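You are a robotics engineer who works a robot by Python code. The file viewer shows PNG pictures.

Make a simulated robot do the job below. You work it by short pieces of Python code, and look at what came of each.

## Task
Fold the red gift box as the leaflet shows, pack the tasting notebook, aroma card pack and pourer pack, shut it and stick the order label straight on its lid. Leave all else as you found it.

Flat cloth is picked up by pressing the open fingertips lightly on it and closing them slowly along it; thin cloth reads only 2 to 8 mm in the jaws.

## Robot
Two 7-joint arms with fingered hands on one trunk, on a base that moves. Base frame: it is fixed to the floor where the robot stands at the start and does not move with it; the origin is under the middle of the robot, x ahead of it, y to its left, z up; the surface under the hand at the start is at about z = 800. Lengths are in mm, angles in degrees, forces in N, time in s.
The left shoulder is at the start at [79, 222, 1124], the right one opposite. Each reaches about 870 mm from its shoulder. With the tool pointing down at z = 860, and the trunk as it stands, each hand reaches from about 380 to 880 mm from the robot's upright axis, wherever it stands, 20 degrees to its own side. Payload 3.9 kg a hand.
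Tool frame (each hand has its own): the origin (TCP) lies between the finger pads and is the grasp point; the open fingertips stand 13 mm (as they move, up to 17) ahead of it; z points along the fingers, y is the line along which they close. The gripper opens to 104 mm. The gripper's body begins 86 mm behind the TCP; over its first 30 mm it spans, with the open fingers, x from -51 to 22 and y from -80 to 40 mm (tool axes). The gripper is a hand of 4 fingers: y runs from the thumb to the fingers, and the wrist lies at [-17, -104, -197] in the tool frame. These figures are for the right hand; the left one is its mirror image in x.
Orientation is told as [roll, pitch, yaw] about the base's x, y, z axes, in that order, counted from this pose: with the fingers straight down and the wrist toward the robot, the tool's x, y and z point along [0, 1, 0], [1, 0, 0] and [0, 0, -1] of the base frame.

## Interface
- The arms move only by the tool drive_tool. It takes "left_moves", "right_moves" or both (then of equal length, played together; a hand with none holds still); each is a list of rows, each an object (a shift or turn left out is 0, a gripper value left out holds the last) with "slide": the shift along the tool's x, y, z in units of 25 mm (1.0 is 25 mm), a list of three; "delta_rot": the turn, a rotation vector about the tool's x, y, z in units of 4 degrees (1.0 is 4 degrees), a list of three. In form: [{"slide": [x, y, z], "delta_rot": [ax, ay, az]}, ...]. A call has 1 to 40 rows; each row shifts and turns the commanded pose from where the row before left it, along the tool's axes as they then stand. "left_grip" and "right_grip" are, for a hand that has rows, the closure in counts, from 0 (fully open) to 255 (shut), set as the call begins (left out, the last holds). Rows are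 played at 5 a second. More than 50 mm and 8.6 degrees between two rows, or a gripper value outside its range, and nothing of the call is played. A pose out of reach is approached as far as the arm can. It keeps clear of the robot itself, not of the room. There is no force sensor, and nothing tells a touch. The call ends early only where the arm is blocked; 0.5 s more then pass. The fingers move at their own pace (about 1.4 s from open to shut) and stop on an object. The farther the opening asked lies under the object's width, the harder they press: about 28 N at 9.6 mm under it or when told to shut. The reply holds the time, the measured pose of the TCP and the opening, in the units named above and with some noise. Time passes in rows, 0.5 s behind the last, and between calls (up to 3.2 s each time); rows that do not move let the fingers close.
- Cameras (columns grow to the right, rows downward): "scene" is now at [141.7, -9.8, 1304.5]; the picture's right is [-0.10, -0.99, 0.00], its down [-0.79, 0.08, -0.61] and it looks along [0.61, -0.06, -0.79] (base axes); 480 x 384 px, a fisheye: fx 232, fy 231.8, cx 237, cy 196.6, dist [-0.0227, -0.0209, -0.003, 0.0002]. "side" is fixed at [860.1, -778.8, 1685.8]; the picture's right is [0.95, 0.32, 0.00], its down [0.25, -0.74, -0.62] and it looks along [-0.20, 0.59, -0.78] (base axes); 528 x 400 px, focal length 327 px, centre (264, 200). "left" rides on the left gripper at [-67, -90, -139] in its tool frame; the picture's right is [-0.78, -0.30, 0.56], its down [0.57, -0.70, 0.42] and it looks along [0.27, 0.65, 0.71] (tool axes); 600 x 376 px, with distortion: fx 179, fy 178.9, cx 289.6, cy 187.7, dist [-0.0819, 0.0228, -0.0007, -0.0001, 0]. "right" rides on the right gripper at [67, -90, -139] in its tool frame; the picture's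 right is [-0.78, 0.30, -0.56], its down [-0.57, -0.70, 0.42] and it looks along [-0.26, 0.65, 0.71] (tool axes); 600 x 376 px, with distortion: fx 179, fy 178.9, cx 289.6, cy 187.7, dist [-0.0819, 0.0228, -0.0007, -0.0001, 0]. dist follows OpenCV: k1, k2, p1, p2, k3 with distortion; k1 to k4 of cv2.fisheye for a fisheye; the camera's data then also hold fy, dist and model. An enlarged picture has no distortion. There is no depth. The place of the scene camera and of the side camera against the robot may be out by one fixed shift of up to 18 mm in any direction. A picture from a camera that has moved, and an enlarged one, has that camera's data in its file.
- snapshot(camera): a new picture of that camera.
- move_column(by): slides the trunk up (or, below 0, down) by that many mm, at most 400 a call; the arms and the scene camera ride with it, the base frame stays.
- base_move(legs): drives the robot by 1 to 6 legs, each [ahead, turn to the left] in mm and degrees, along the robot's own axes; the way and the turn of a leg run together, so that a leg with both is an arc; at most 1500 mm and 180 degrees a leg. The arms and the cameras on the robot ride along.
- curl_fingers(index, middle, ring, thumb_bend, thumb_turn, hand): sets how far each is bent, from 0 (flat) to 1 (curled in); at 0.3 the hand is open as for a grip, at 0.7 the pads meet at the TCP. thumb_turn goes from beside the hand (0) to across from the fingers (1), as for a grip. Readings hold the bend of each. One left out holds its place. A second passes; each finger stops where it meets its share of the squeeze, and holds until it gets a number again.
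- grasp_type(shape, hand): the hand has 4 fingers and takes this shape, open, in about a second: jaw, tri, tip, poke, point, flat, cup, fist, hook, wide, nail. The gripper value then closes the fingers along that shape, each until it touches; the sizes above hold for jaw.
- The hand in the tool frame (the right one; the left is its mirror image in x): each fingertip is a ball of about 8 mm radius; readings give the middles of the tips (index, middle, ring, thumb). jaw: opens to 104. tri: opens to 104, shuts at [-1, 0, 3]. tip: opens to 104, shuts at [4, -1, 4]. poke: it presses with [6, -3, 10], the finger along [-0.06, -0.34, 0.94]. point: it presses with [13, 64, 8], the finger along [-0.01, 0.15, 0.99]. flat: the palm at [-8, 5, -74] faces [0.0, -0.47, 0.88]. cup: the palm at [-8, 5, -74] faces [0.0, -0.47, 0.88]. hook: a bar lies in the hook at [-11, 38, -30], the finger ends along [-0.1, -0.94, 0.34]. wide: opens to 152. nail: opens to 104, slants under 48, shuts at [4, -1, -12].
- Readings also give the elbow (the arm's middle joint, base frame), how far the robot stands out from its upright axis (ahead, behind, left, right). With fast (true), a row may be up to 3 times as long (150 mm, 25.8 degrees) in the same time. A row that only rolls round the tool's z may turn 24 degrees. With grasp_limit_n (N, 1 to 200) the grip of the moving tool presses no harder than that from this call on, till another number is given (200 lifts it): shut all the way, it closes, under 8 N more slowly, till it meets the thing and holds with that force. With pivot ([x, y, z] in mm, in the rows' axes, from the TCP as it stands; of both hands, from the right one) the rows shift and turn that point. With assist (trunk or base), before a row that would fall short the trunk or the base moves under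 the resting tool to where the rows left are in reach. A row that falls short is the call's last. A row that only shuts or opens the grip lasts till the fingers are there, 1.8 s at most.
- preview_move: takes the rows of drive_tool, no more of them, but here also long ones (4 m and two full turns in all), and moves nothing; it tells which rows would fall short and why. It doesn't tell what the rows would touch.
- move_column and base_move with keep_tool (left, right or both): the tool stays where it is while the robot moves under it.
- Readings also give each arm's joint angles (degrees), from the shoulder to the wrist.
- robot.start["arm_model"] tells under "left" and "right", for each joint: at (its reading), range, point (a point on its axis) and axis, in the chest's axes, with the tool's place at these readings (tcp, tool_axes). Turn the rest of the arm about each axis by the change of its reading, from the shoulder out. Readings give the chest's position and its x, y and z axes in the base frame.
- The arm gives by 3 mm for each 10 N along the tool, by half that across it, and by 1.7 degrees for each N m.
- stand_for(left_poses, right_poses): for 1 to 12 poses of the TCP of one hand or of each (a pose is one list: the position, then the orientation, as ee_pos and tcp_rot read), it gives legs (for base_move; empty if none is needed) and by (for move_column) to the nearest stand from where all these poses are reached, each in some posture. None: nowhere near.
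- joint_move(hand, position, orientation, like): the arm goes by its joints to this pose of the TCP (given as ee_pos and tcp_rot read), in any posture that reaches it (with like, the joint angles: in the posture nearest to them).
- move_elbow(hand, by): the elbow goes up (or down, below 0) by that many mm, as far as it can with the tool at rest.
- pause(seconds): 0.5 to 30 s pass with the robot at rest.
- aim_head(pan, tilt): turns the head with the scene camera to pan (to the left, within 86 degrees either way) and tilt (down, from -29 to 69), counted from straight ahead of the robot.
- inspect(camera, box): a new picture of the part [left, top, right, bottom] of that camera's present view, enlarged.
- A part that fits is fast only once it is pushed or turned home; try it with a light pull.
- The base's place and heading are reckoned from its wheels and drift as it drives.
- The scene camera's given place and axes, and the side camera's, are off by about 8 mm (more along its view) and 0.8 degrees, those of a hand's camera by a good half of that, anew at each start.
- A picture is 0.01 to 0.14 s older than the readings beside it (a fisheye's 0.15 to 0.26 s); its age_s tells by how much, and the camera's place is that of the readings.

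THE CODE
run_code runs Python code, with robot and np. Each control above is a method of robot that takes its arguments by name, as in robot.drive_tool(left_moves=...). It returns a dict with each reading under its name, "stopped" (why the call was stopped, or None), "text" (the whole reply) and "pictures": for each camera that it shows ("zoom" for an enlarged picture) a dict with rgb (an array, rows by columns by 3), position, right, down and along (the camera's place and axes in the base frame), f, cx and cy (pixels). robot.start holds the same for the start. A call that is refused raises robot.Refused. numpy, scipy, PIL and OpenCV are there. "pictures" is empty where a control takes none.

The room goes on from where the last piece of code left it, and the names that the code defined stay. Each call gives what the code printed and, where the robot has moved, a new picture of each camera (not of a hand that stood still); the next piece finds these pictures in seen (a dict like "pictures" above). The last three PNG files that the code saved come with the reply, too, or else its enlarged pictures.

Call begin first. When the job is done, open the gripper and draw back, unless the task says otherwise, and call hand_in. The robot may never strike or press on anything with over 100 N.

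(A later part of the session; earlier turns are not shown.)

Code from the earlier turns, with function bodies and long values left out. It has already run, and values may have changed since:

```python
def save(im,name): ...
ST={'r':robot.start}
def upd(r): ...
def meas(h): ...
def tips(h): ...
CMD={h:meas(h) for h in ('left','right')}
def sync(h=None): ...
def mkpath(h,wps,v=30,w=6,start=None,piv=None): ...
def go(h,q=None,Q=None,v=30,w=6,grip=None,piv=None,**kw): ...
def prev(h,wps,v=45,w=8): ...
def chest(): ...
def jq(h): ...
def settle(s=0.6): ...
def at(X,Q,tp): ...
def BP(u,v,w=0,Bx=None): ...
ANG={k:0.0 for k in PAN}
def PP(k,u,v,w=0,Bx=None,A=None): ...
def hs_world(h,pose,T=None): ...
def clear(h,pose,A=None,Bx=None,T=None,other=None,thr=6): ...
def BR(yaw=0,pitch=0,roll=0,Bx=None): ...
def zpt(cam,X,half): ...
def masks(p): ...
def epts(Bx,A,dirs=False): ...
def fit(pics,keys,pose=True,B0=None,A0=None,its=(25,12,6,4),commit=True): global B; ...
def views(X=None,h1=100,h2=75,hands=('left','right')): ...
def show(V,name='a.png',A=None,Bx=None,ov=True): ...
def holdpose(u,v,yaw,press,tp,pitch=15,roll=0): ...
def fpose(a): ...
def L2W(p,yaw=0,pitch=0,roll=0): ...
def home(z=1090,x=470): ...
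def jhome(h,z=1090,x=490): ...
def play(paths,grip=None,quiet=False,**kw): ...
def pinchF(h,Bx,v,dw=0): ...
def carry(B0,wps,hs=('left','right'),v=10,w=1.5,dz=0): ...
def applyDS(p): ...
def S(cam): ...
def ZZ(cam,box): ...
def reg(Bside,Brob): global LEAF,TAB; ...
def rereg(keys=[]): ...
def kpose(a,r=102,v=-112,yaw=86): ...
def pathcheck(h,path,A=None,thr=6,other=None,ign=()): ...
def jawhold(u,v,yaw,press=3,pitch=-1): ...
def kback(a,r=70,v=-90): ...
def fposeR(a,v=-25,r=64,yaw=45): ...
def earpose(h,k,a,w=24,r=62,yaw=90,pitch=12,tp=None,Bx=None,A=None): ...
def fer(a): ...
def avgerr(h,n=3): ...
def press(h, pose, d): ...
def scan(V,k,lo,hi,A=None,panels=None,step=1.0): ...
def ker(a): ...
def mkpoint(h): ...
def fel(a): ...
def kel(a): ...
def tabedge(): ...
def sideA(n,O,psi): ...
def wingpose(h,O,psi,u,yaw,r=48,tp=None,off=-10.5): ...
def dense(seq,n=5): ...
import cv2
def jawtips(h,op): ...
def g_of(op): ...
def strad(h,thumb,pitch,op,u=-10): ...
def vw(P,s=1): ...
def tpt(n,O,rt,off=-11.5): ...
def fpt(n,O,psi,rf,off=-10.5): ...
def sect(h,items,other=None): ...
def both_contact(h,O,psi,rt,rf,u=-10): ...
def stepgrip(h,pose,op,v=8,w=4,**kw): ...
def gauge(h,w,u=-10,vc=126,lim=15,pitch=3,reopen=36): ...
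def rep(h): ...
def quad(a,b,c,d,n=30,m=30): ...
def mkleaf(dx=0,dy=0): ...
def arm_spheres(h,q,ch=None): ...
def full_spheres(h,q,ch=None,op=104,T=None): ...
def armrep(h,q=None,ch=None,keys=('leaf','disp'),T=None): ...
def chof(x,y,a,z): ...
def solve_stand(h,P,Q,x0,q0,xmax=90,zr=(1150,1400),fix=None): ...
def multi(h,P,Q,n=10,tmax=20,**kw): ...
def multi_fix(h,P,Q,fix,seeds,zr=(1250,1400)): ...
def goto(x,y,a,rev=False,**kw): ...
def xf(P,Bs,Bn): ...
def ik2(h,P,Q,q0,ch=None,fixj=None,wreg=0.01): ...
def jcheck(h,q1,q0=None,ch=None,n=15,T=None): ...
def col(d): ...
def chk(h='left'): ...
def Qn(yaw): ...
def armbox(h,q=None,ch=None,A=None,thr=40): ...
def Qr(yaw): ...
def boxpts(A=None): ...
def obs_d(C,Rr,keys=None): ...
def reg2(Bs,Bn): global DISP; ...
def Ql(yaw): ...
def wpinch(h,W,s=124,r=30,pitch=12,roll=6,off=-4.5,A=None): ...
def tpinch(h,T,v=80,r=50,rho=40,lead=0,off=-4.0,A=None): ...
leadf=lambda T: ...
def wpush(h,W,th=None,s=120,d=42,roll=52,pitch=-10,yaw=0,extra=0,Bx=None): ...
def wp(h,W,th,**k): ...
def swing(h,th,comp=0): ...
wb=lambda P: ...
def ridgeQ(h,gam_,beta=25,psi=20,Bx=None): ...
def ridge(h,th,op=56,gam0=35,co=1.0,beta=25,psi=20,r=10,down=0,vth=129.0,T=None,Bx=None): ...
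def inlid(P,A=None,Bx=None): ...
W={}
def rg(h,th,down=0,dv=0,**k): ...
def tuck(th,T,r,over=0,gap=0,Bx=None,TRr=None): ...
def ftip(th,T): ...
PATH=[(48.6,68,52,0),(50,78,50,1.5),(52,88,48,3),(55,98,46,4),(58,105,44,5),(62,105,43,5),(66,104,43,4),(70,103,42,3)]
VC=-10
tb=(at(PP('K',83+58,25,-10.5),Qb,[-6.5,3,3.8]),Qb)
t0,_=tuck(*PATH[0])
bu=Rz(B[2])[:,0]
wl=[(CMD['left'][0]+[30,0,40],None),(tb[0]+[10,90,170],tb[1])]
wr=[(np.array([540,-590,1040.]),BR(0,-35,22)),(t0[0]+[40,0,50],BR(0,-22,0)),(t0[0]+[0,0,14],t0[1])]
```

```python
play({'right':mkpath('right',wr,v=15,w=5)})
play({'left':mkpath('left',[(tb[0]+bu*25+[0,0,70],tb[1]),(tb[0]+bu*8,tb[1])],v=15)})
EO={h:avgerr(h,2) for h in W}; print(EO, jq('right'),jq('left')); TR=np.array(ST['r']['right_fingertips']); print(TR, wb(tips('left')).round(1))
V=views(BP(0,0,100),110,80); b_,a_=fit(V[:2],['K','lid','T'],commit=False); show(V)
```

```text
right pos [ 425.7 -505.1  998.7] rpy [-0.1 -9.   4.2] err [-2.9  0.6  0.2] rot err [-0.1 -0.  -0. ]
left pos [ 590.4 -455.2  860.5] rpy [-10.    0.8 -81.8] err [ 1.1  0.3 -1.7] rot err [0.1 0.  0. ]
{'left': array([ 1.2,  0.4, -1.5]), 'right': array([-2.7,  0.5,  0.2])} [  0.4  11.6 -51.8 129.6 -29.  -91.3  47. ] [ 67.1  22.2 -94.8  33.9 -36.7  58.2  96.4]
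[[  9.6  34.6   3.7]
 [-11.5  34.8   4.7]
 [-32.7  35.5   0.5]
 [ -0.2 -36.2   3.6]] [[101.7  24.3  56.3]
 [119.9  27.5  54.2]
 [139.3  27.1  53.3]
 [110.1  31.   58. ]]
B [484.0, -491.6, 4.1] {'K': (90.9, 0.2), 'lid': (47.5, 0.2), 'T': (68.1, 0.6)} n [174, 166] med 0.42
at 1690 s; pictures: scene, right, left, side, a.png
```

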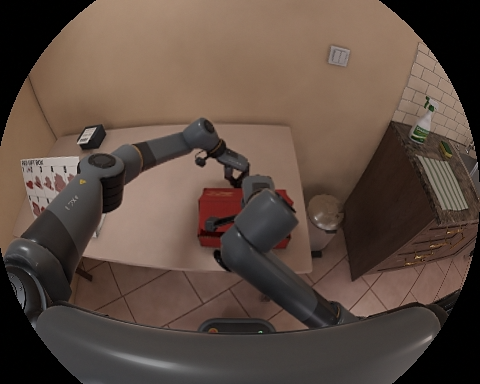

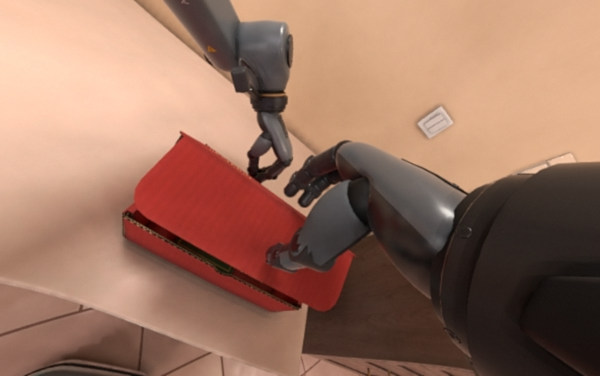

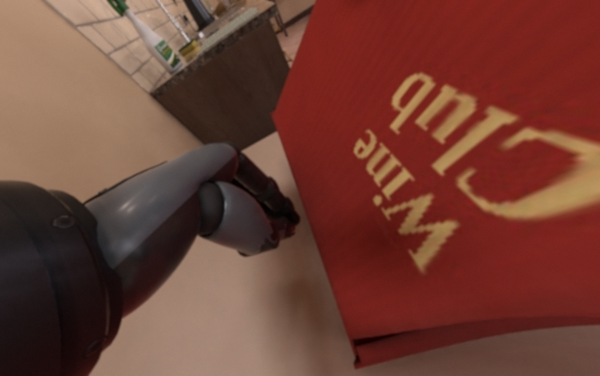

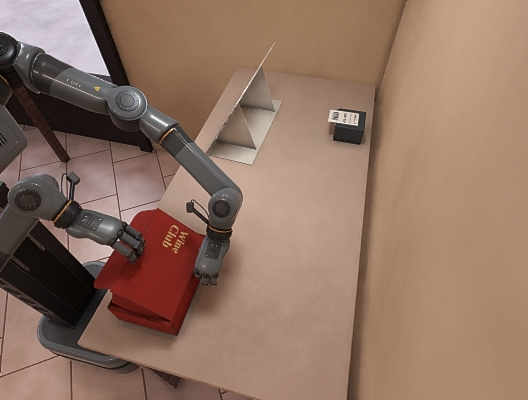

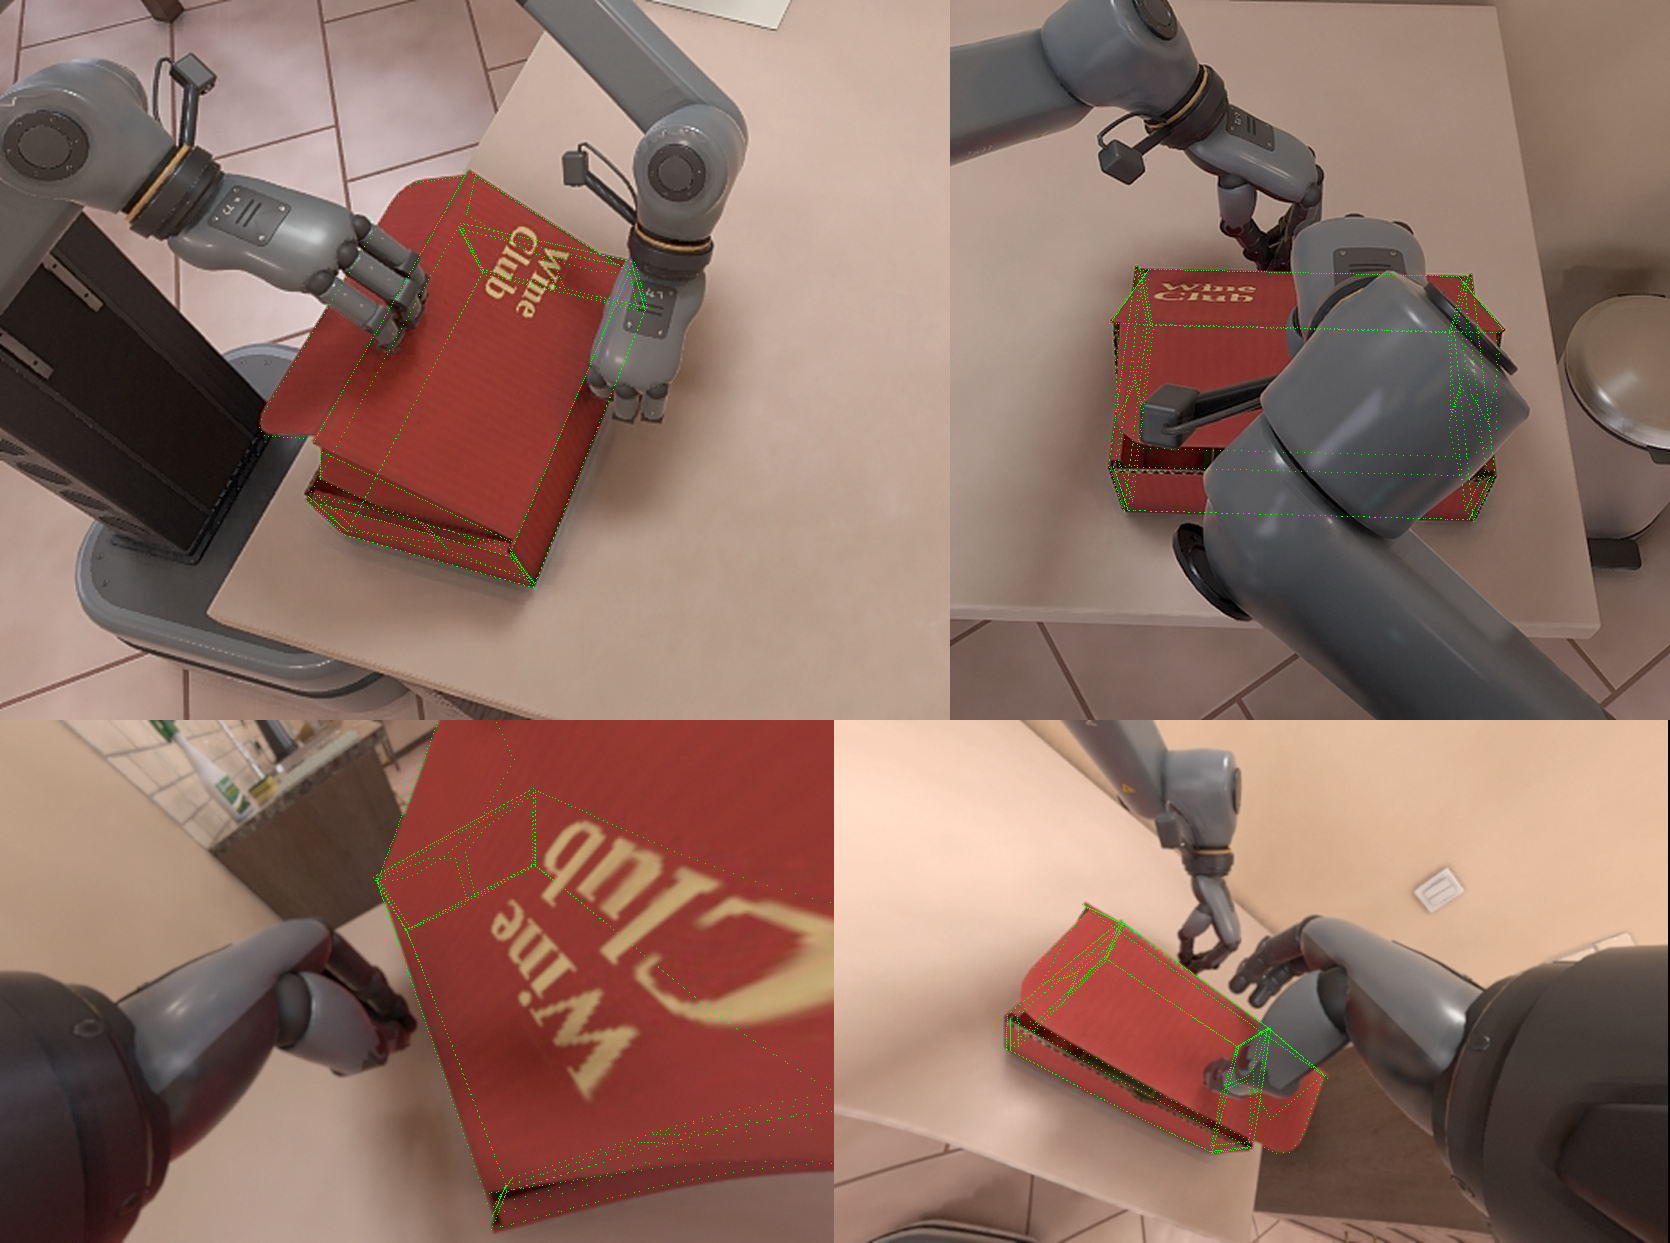

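```python
go('left',CMD['left'][0]-bu*9.5,None,v=4,quiet=True)
def tk(th,T,r,ov,gap=2):
    (p,Q),_=tuck(th,T,r,ov,gap); return p-EO['right'],Q
play({'right':mkpath('right',[tk(*p) for p in PATH[:4]],v=5,w=3)})
print(ST['r']['right_fingertips'],wb(tips('right')).round(1),meas('left')[0]-CMD['left'][0]-EO['left'])
V=views(BP(0,0,100),110,80); b_,a_=fit(V[:2],['K','lid','T'],A0={'lid':55,'T':97},commit=False); show(V,A=a_,Bx=b_)
print(ftip(a_['lid']+a_['K']-90,a_['T']))
```

```text
right pos [ 441.4 -504.3  953.2] rpy [ -0.1 -20.8   4.3] err [-0.8  1.   0.3] rot err [-0.1 -0.2  0. ]
[[9.6, 34.6, 3.7], [-11.5, 34.8, 4.7], [-32.7, 35.5, 0.5], [0.4, -37.1, 2.8]] [[ -9.5   0.3 160.5]
 [ -8.9 -20.8 159.7]
 [ -9.8 -42.  163.9]
 [-76.8  -9.  135.9]] [-1.7  0.5  1.2]
B [484.8, -491.8, 4.4] {'K': (90.4, 0.2), 'lid': (55.0, 0.2), 'T': (94.7, 0.3)} n [198, 171] med 0.42
[-88.8 108.3]
at 1694 s; pictures: scene, right, left, side, a.png
```

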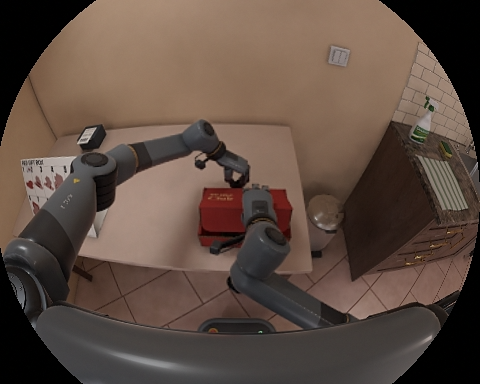

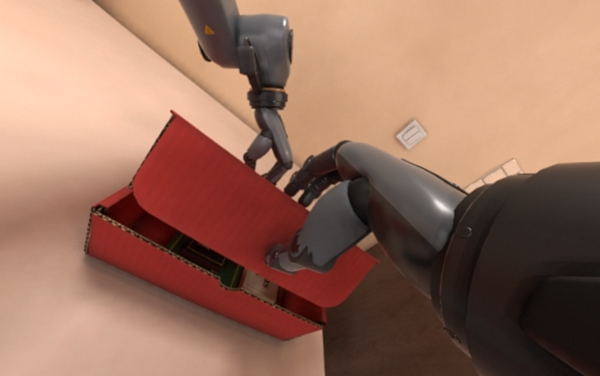

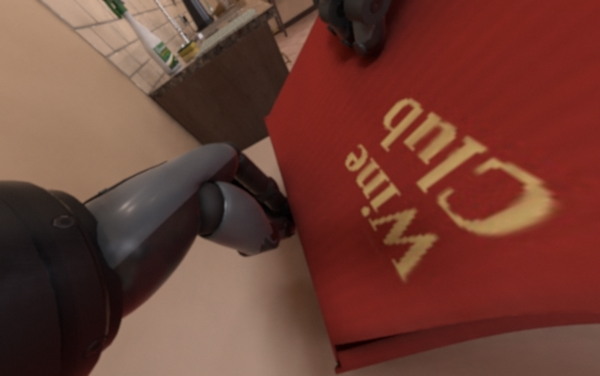

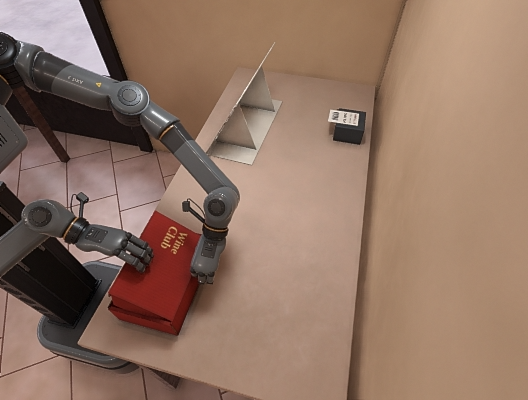

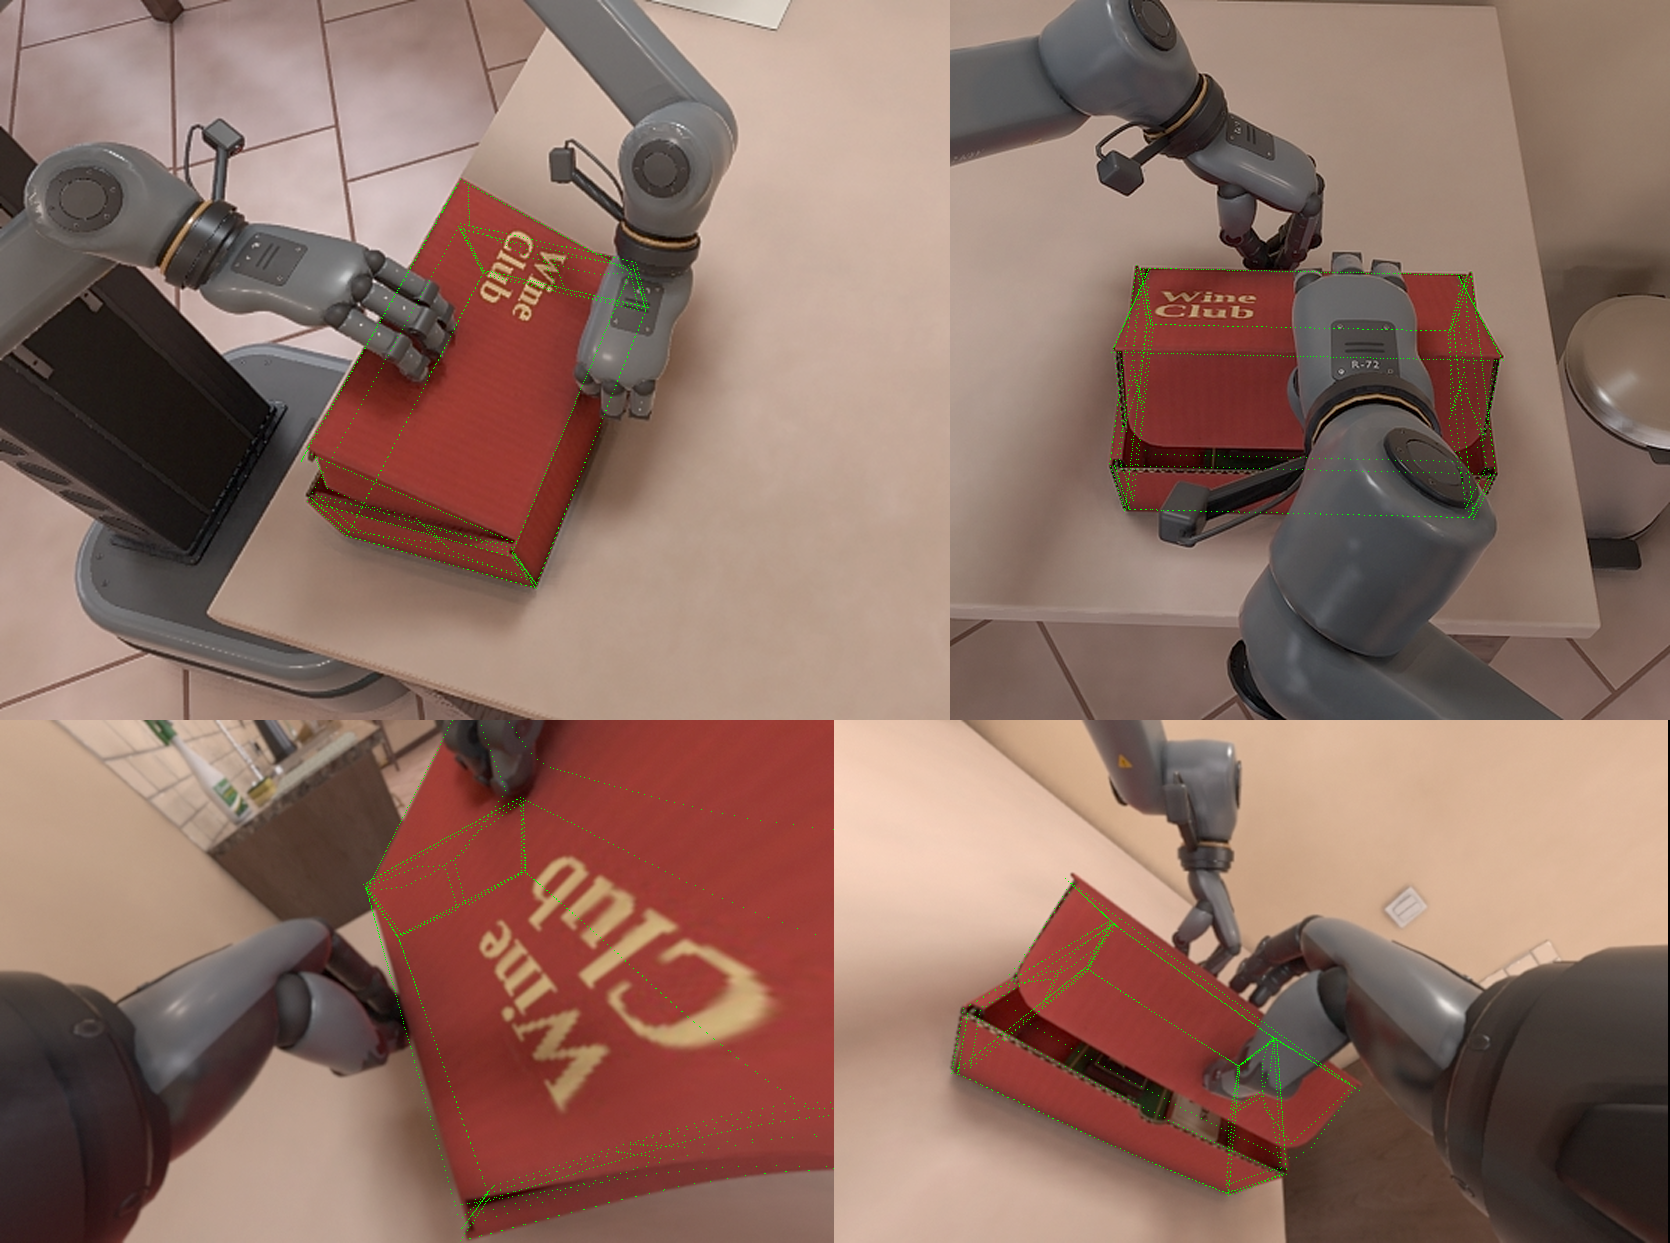

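```python
B=b_.copy()
play({'right':mkpath('right',[tk(*p) for p in [(58,105,44,2.5),(62,105,43,2.5),(66,104,43,2),(70,102,42,1)]],v=6,w=4)})
print(ST['r']['right_fingertips'],wb(tips('right')).round(1),meas('left')[0]-CMD['left'][0]-EO['left'])
V=views(BP(0,0,100),110,80); b_,a_=fit(V[:2],['K','lid'],A0={'lid':70,'T':102},commit=False); show(V,A=a_,Bx=b_)
```

```text
right pos [ 429.8 -506.9  919.4] rpy [ -0.2 -30.9   4.5] err [-1.9 -0.5  0.8] rot err [-0.2  0.1  0. ]
[[9.8, 36.4, 4.1], [-11.2, 35.1, 3.8], [-32.7, 35.5, 0.5], [0.8, -36.3, 3.4]] [[-22.6  -1.  133. ]
 [-23.9 -22.  132.7]
 [-25.2 -43.5 135.8]
 [-85.4 -10.1  96.3]] [-1.6  0.3  1.1]
B [485.4, -491.8, 4.5] {'K': (90.8, 0.2), 'lid': (66.7, 0.2)} n [192, 206] med 0.42
at 1696 s; pictures: scene, right, side, a.png
```

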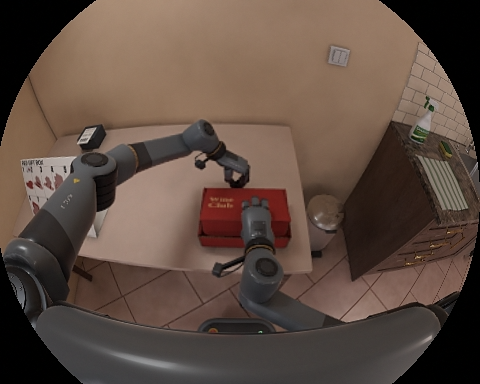

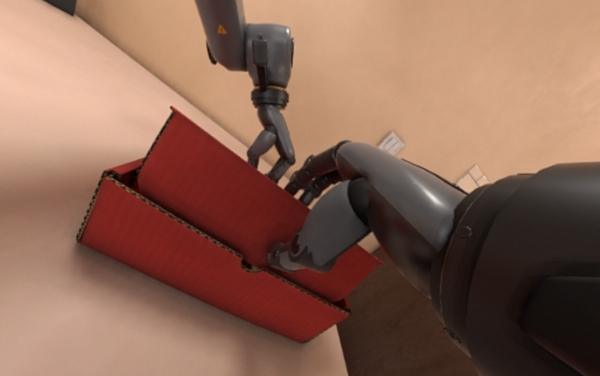

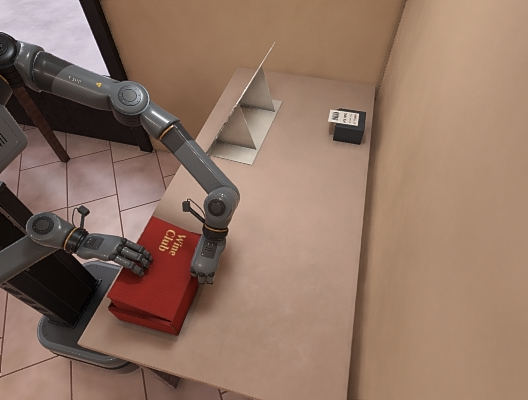

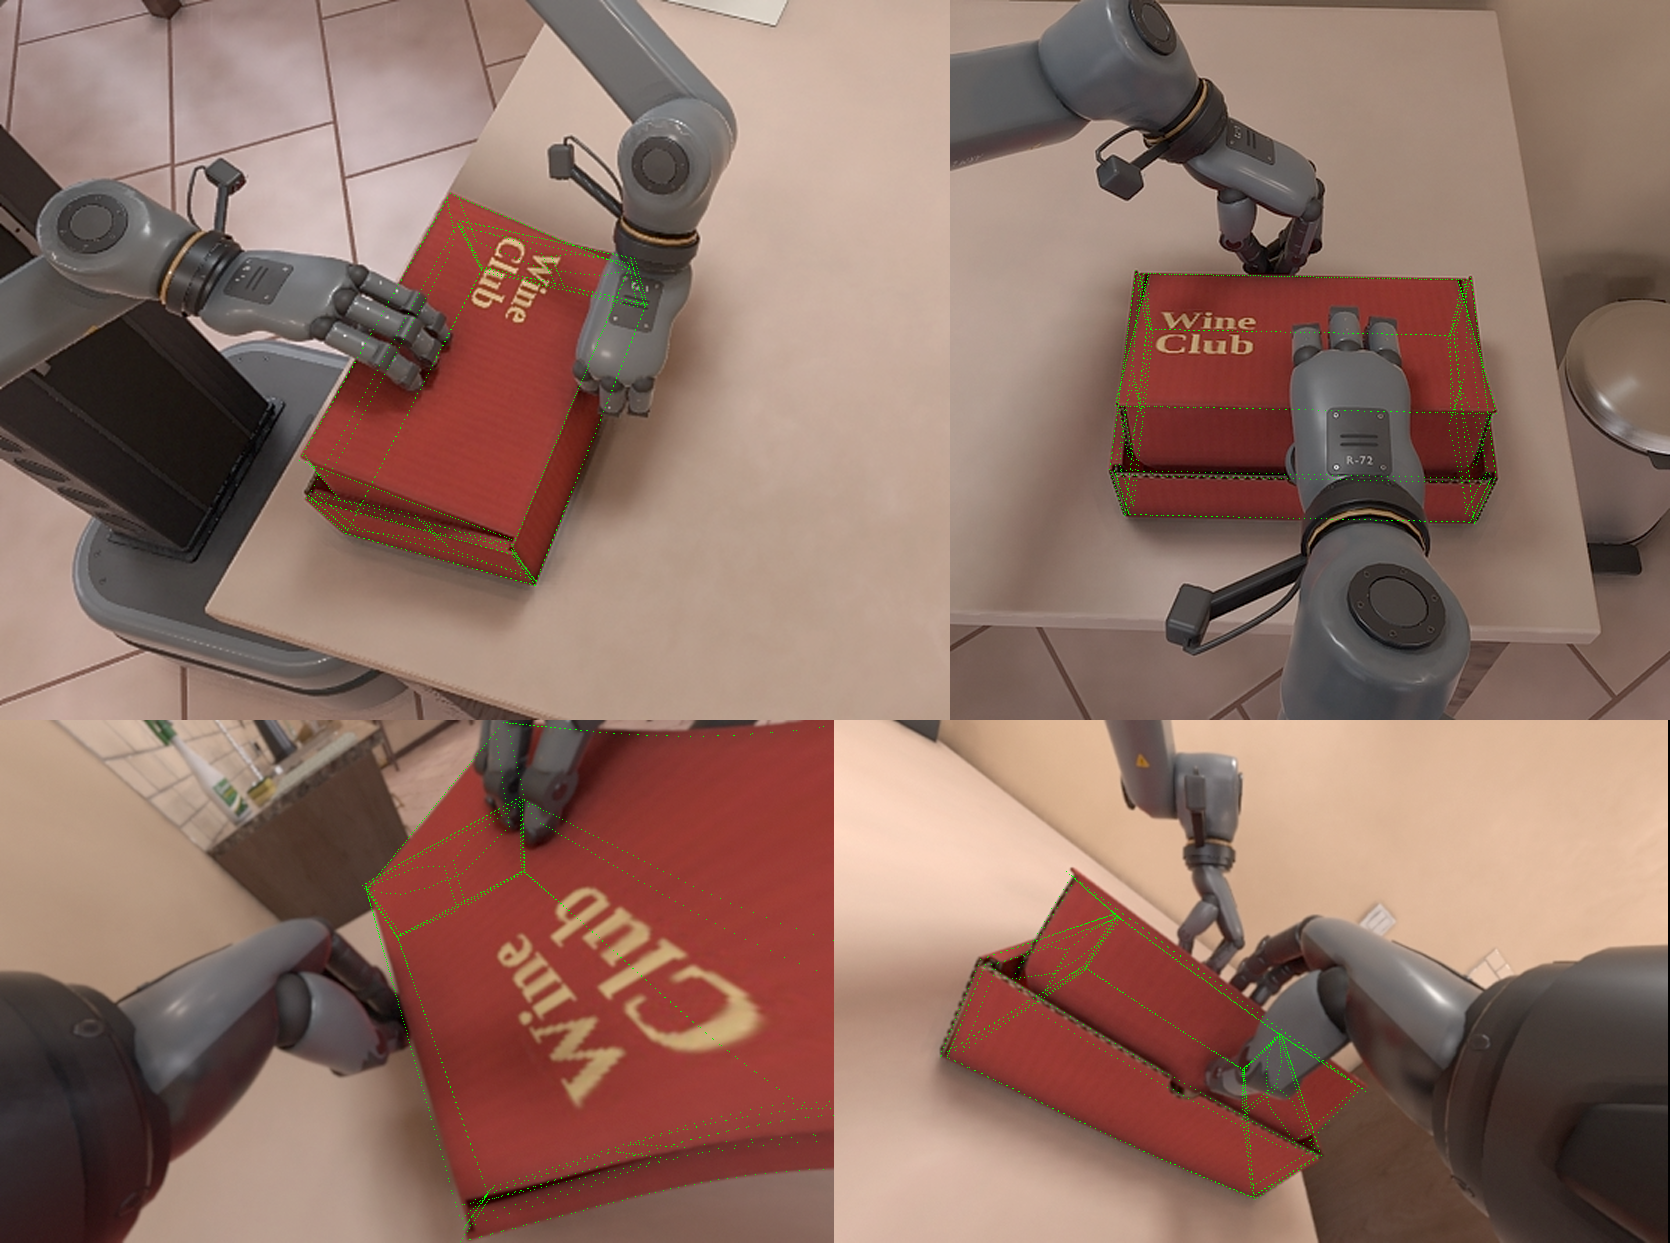

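```python
B=b_.copy(); ANG.update(a_)
def lp(th,s,pitch,dn=0):
    A={'lid':th-(ANG['K']-90)}; Q=BR(0,pitch); return at(PP('lid',163+s,VC+10,-10+dn,None,A),Q,TR[0])-EO['right'],Q
wp_=[lp(68,130,-30),lp(69,142,-26),lp(74,142,-22,1),lp(80,142,-18,2),lp(85,142,-15,2),lp(88,142,-15,2)]
for w_,th in zip(wp_,(68,69,74,80,85,88)): print(clear('right',w_,{'lid':th-.8,'T':min(102,180-th)},thr=8))
play({'right':mkpath('right',wp_,v=6,w=4)})
print(ST['r']['right_fingertips'],wb(tips('right')).round(1),meas('left')[0]-CMD['left'][0]-EO['left'])
V=views(BP(0,0,80),100,80); b_,a_=fit(V[:2],['K','lid'],A0={'lid':87,'T':92},commit=False); show(V,A=a_,Bx=b_,ov=False)
```

```text
['lid:middle3 1', 'T:thumb2 6']
['lid:middle3 1']
['lid:middle3 0']
['lid:middle3 -1']
['lid:middle3 -2']
['lid:middle3 -2']
right pos [ 394.7 -507.9  889.8] rpy [ -0.1 -15.4   4.3] err [-0.3  1.3  1. ] rot err [-0.1 -0.4 -0.2]
[[9.9, 34.9, 4.4], [-11.2, 35.1, 2.6], [-32.7, 35.5, 0.5], [0.8, -36.3, 3.4]] [[ -56.8    0.8   93.3]
 [ -57.2  -20.3   95.1]
 [ -57.4  -41.8   97.3]
 [-125.7   -8.    75.4]] [-1.8  0.2  1. ]
B [483.4, -491.9, 4.5] {'K': (90.3, 0.2), 'lid': (86.7, 0.2)} n [195, 174] med 0.37
at 1699 s; pictures: scene, right, side, a.png
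```

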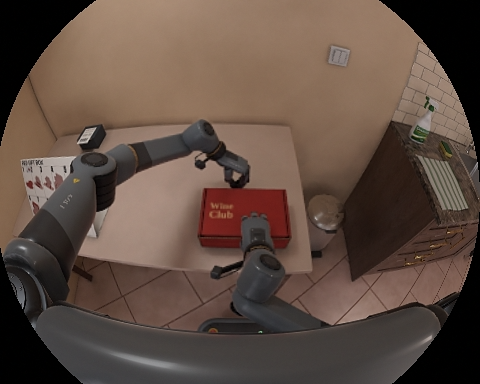

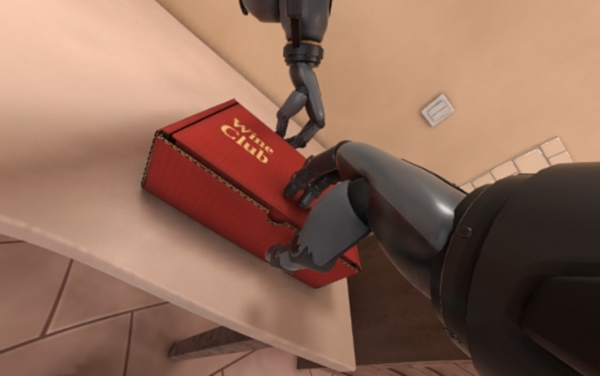

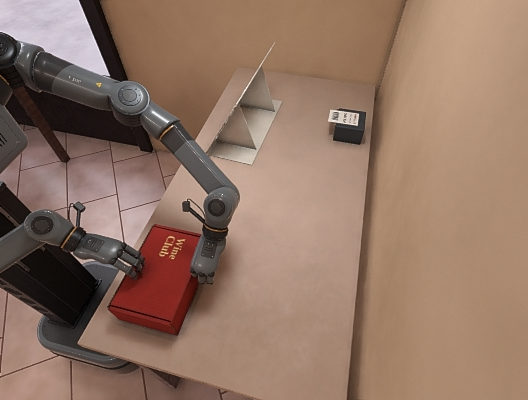

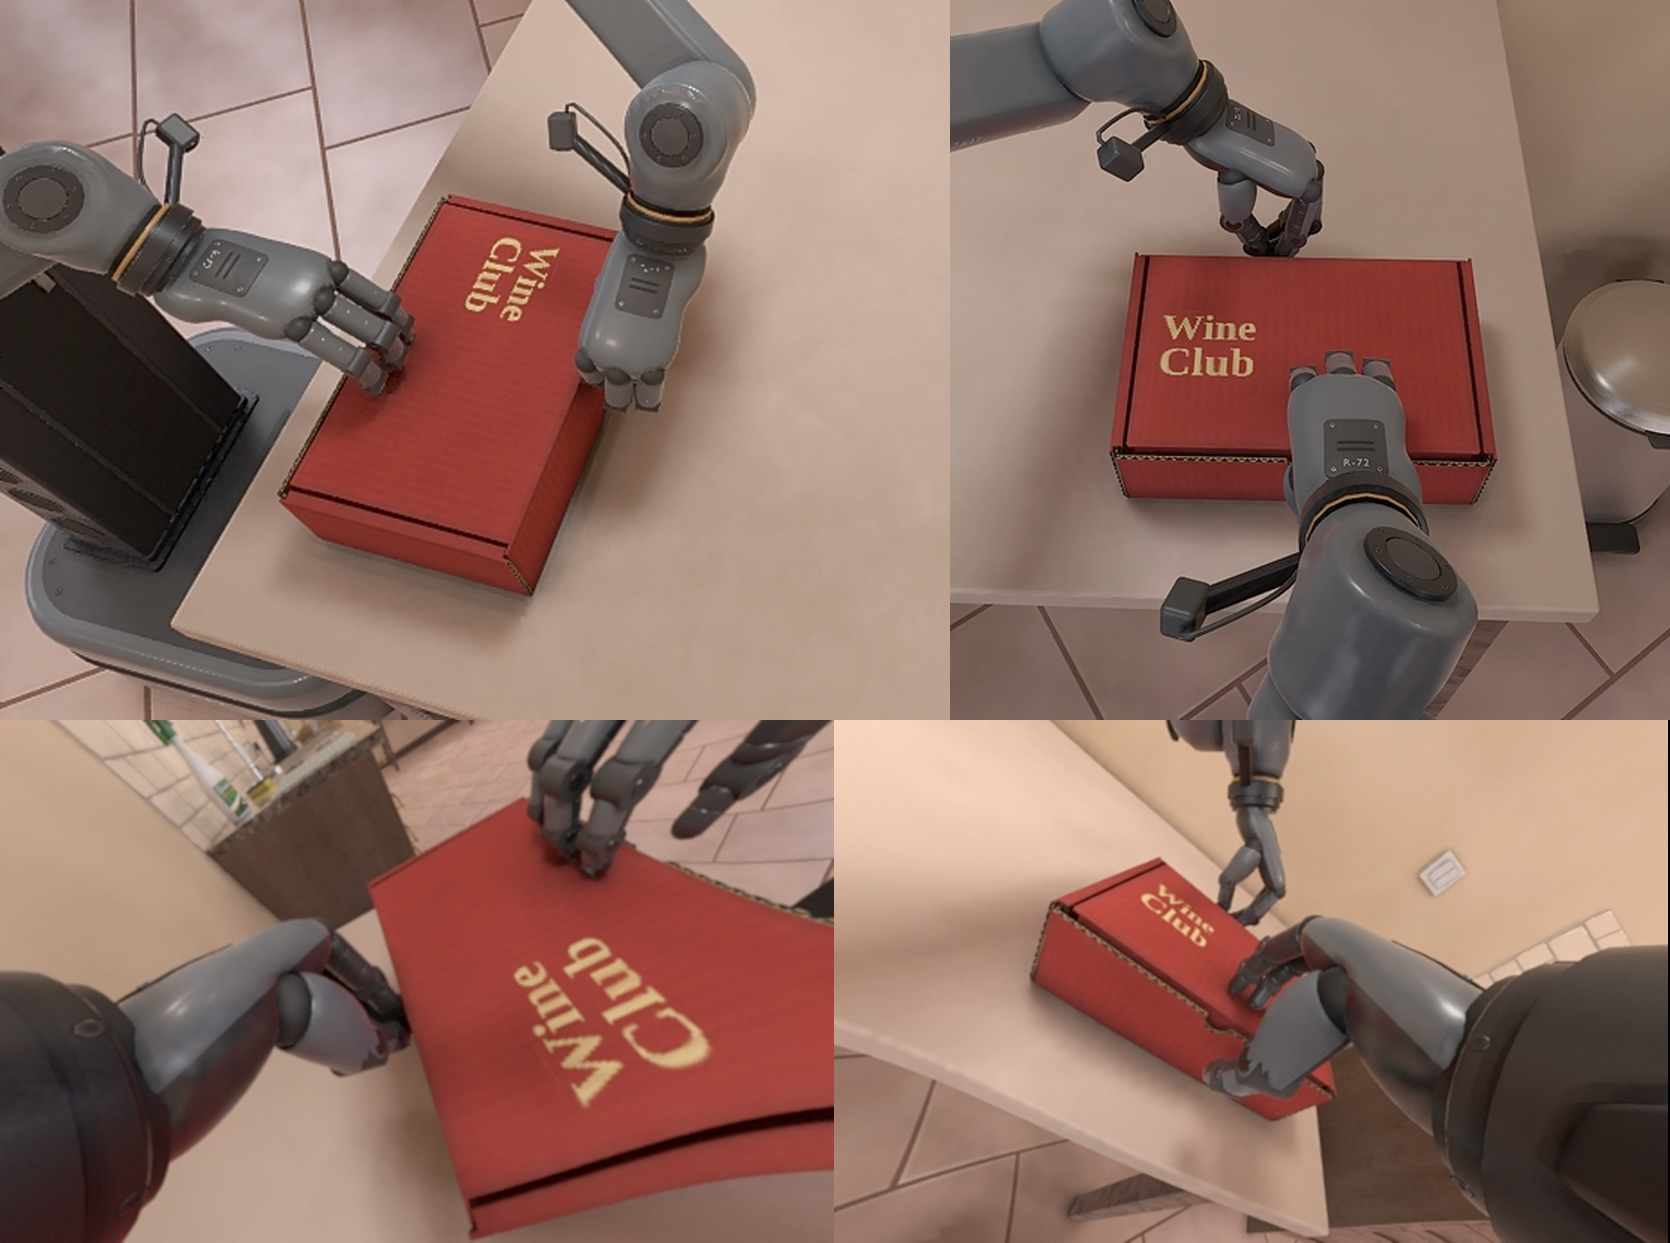

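```python
go('left',CMD['left'][0]+bu*15,None,v=8,quiet=True)
for i in range(9):
    go('right',CMD['right'][0]-[0,0,2],None,v=3,quiet=True); e=avgerr('right',1)-EO['right']; tp=wb(tips('right'))[:3,2]
    print(i,e.round(1),tp.round(1),np.array(ST['r']['right_fingertips'])[:3,1])
    if e[2]>4.5: break
settle(10)
V=views(BP(0,0,80),100,80); b_,a_=fit(V[:2],['K','lid'],A0={'lid':89,'T':90},commit=False); show(V,A=a_,Bx=b_,ov=False)
```

```text
0 [1.4 1.1 1.4] [92.  92.2 96. ] [34.9 35.7 35.5]
1 [2.4 0.2 1.6] [90.2 91.4 94.2] [34.9 36.1 35.5]
2 [2.6 0.4 1.5] [88.2 89.5 92.3] [34.9 36.1 35.5]
3 [3.6 0.5 2.9] [87.6 87.7 91.6] [34.9 35.  35.5]
4 [2.  0.4 3.9] [86.6 87.4 90.6] [34.9 36.  35.5]
5 [2.1 0.5 5.9] [86.9 87.8 91.1] [34.9 36.  35.5]
B [483.9, -491.8, 4.5] {'K': (90.5, 0.1), 'lid': (86.9, 0.2)} n [205, 177] med 0.33
at 1717 s; pictures: scene, right, left, side, a.png
```

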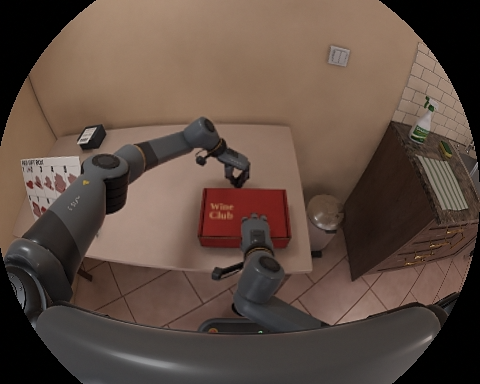

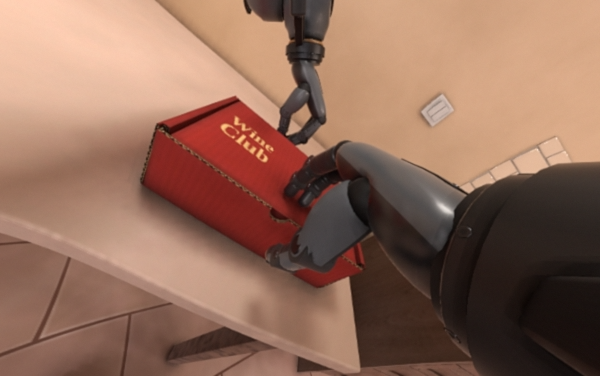

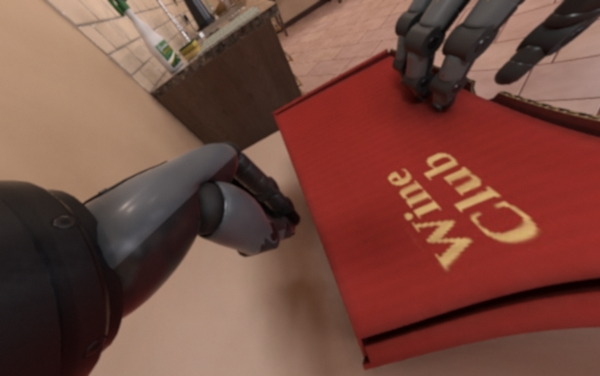

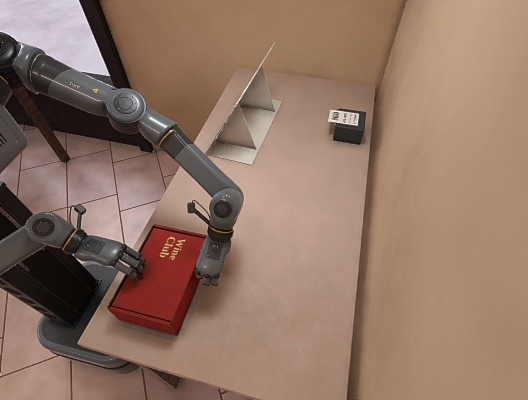

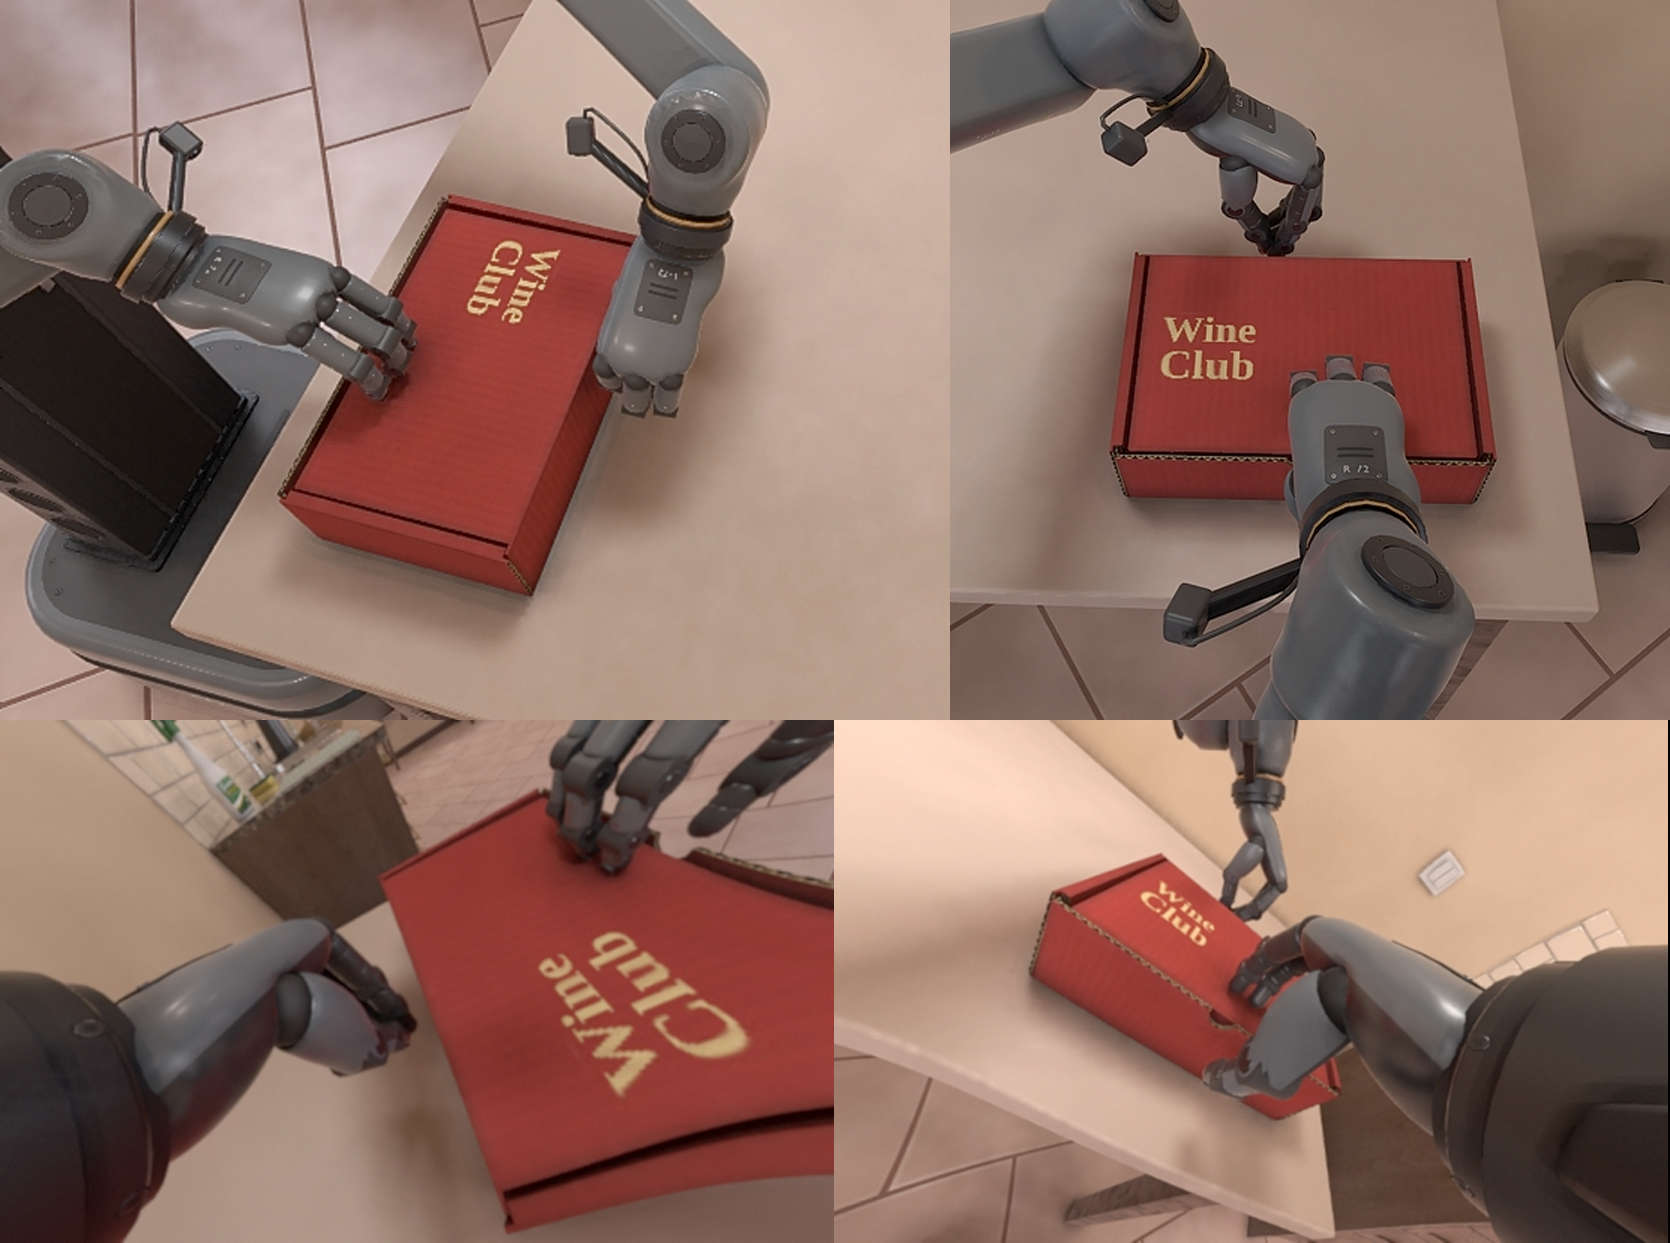

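```python
go('right',CMD['right'][0]+[0,0,25],None,v=4,quiet=True)
zs=[zpt('right',BP(-83,90,70),70),zpt('side',BP(-40,-100,70),35)]
settle(20)
zs+=[zpt('right',BP(-83,90,70),70),zpt('side',BP(-40,-100,70),35)]
save(np.vstack([np.hstack([cv2.resize(p['rgb'],(800,600)) for p in zs[:2]]),np.hstack([cv2.resize(p['rgb'],(800,600)) for p in zs[2:]])]),'a.png')
```

```text
at 1739 s; pictures: scene, right, side, a.png
```

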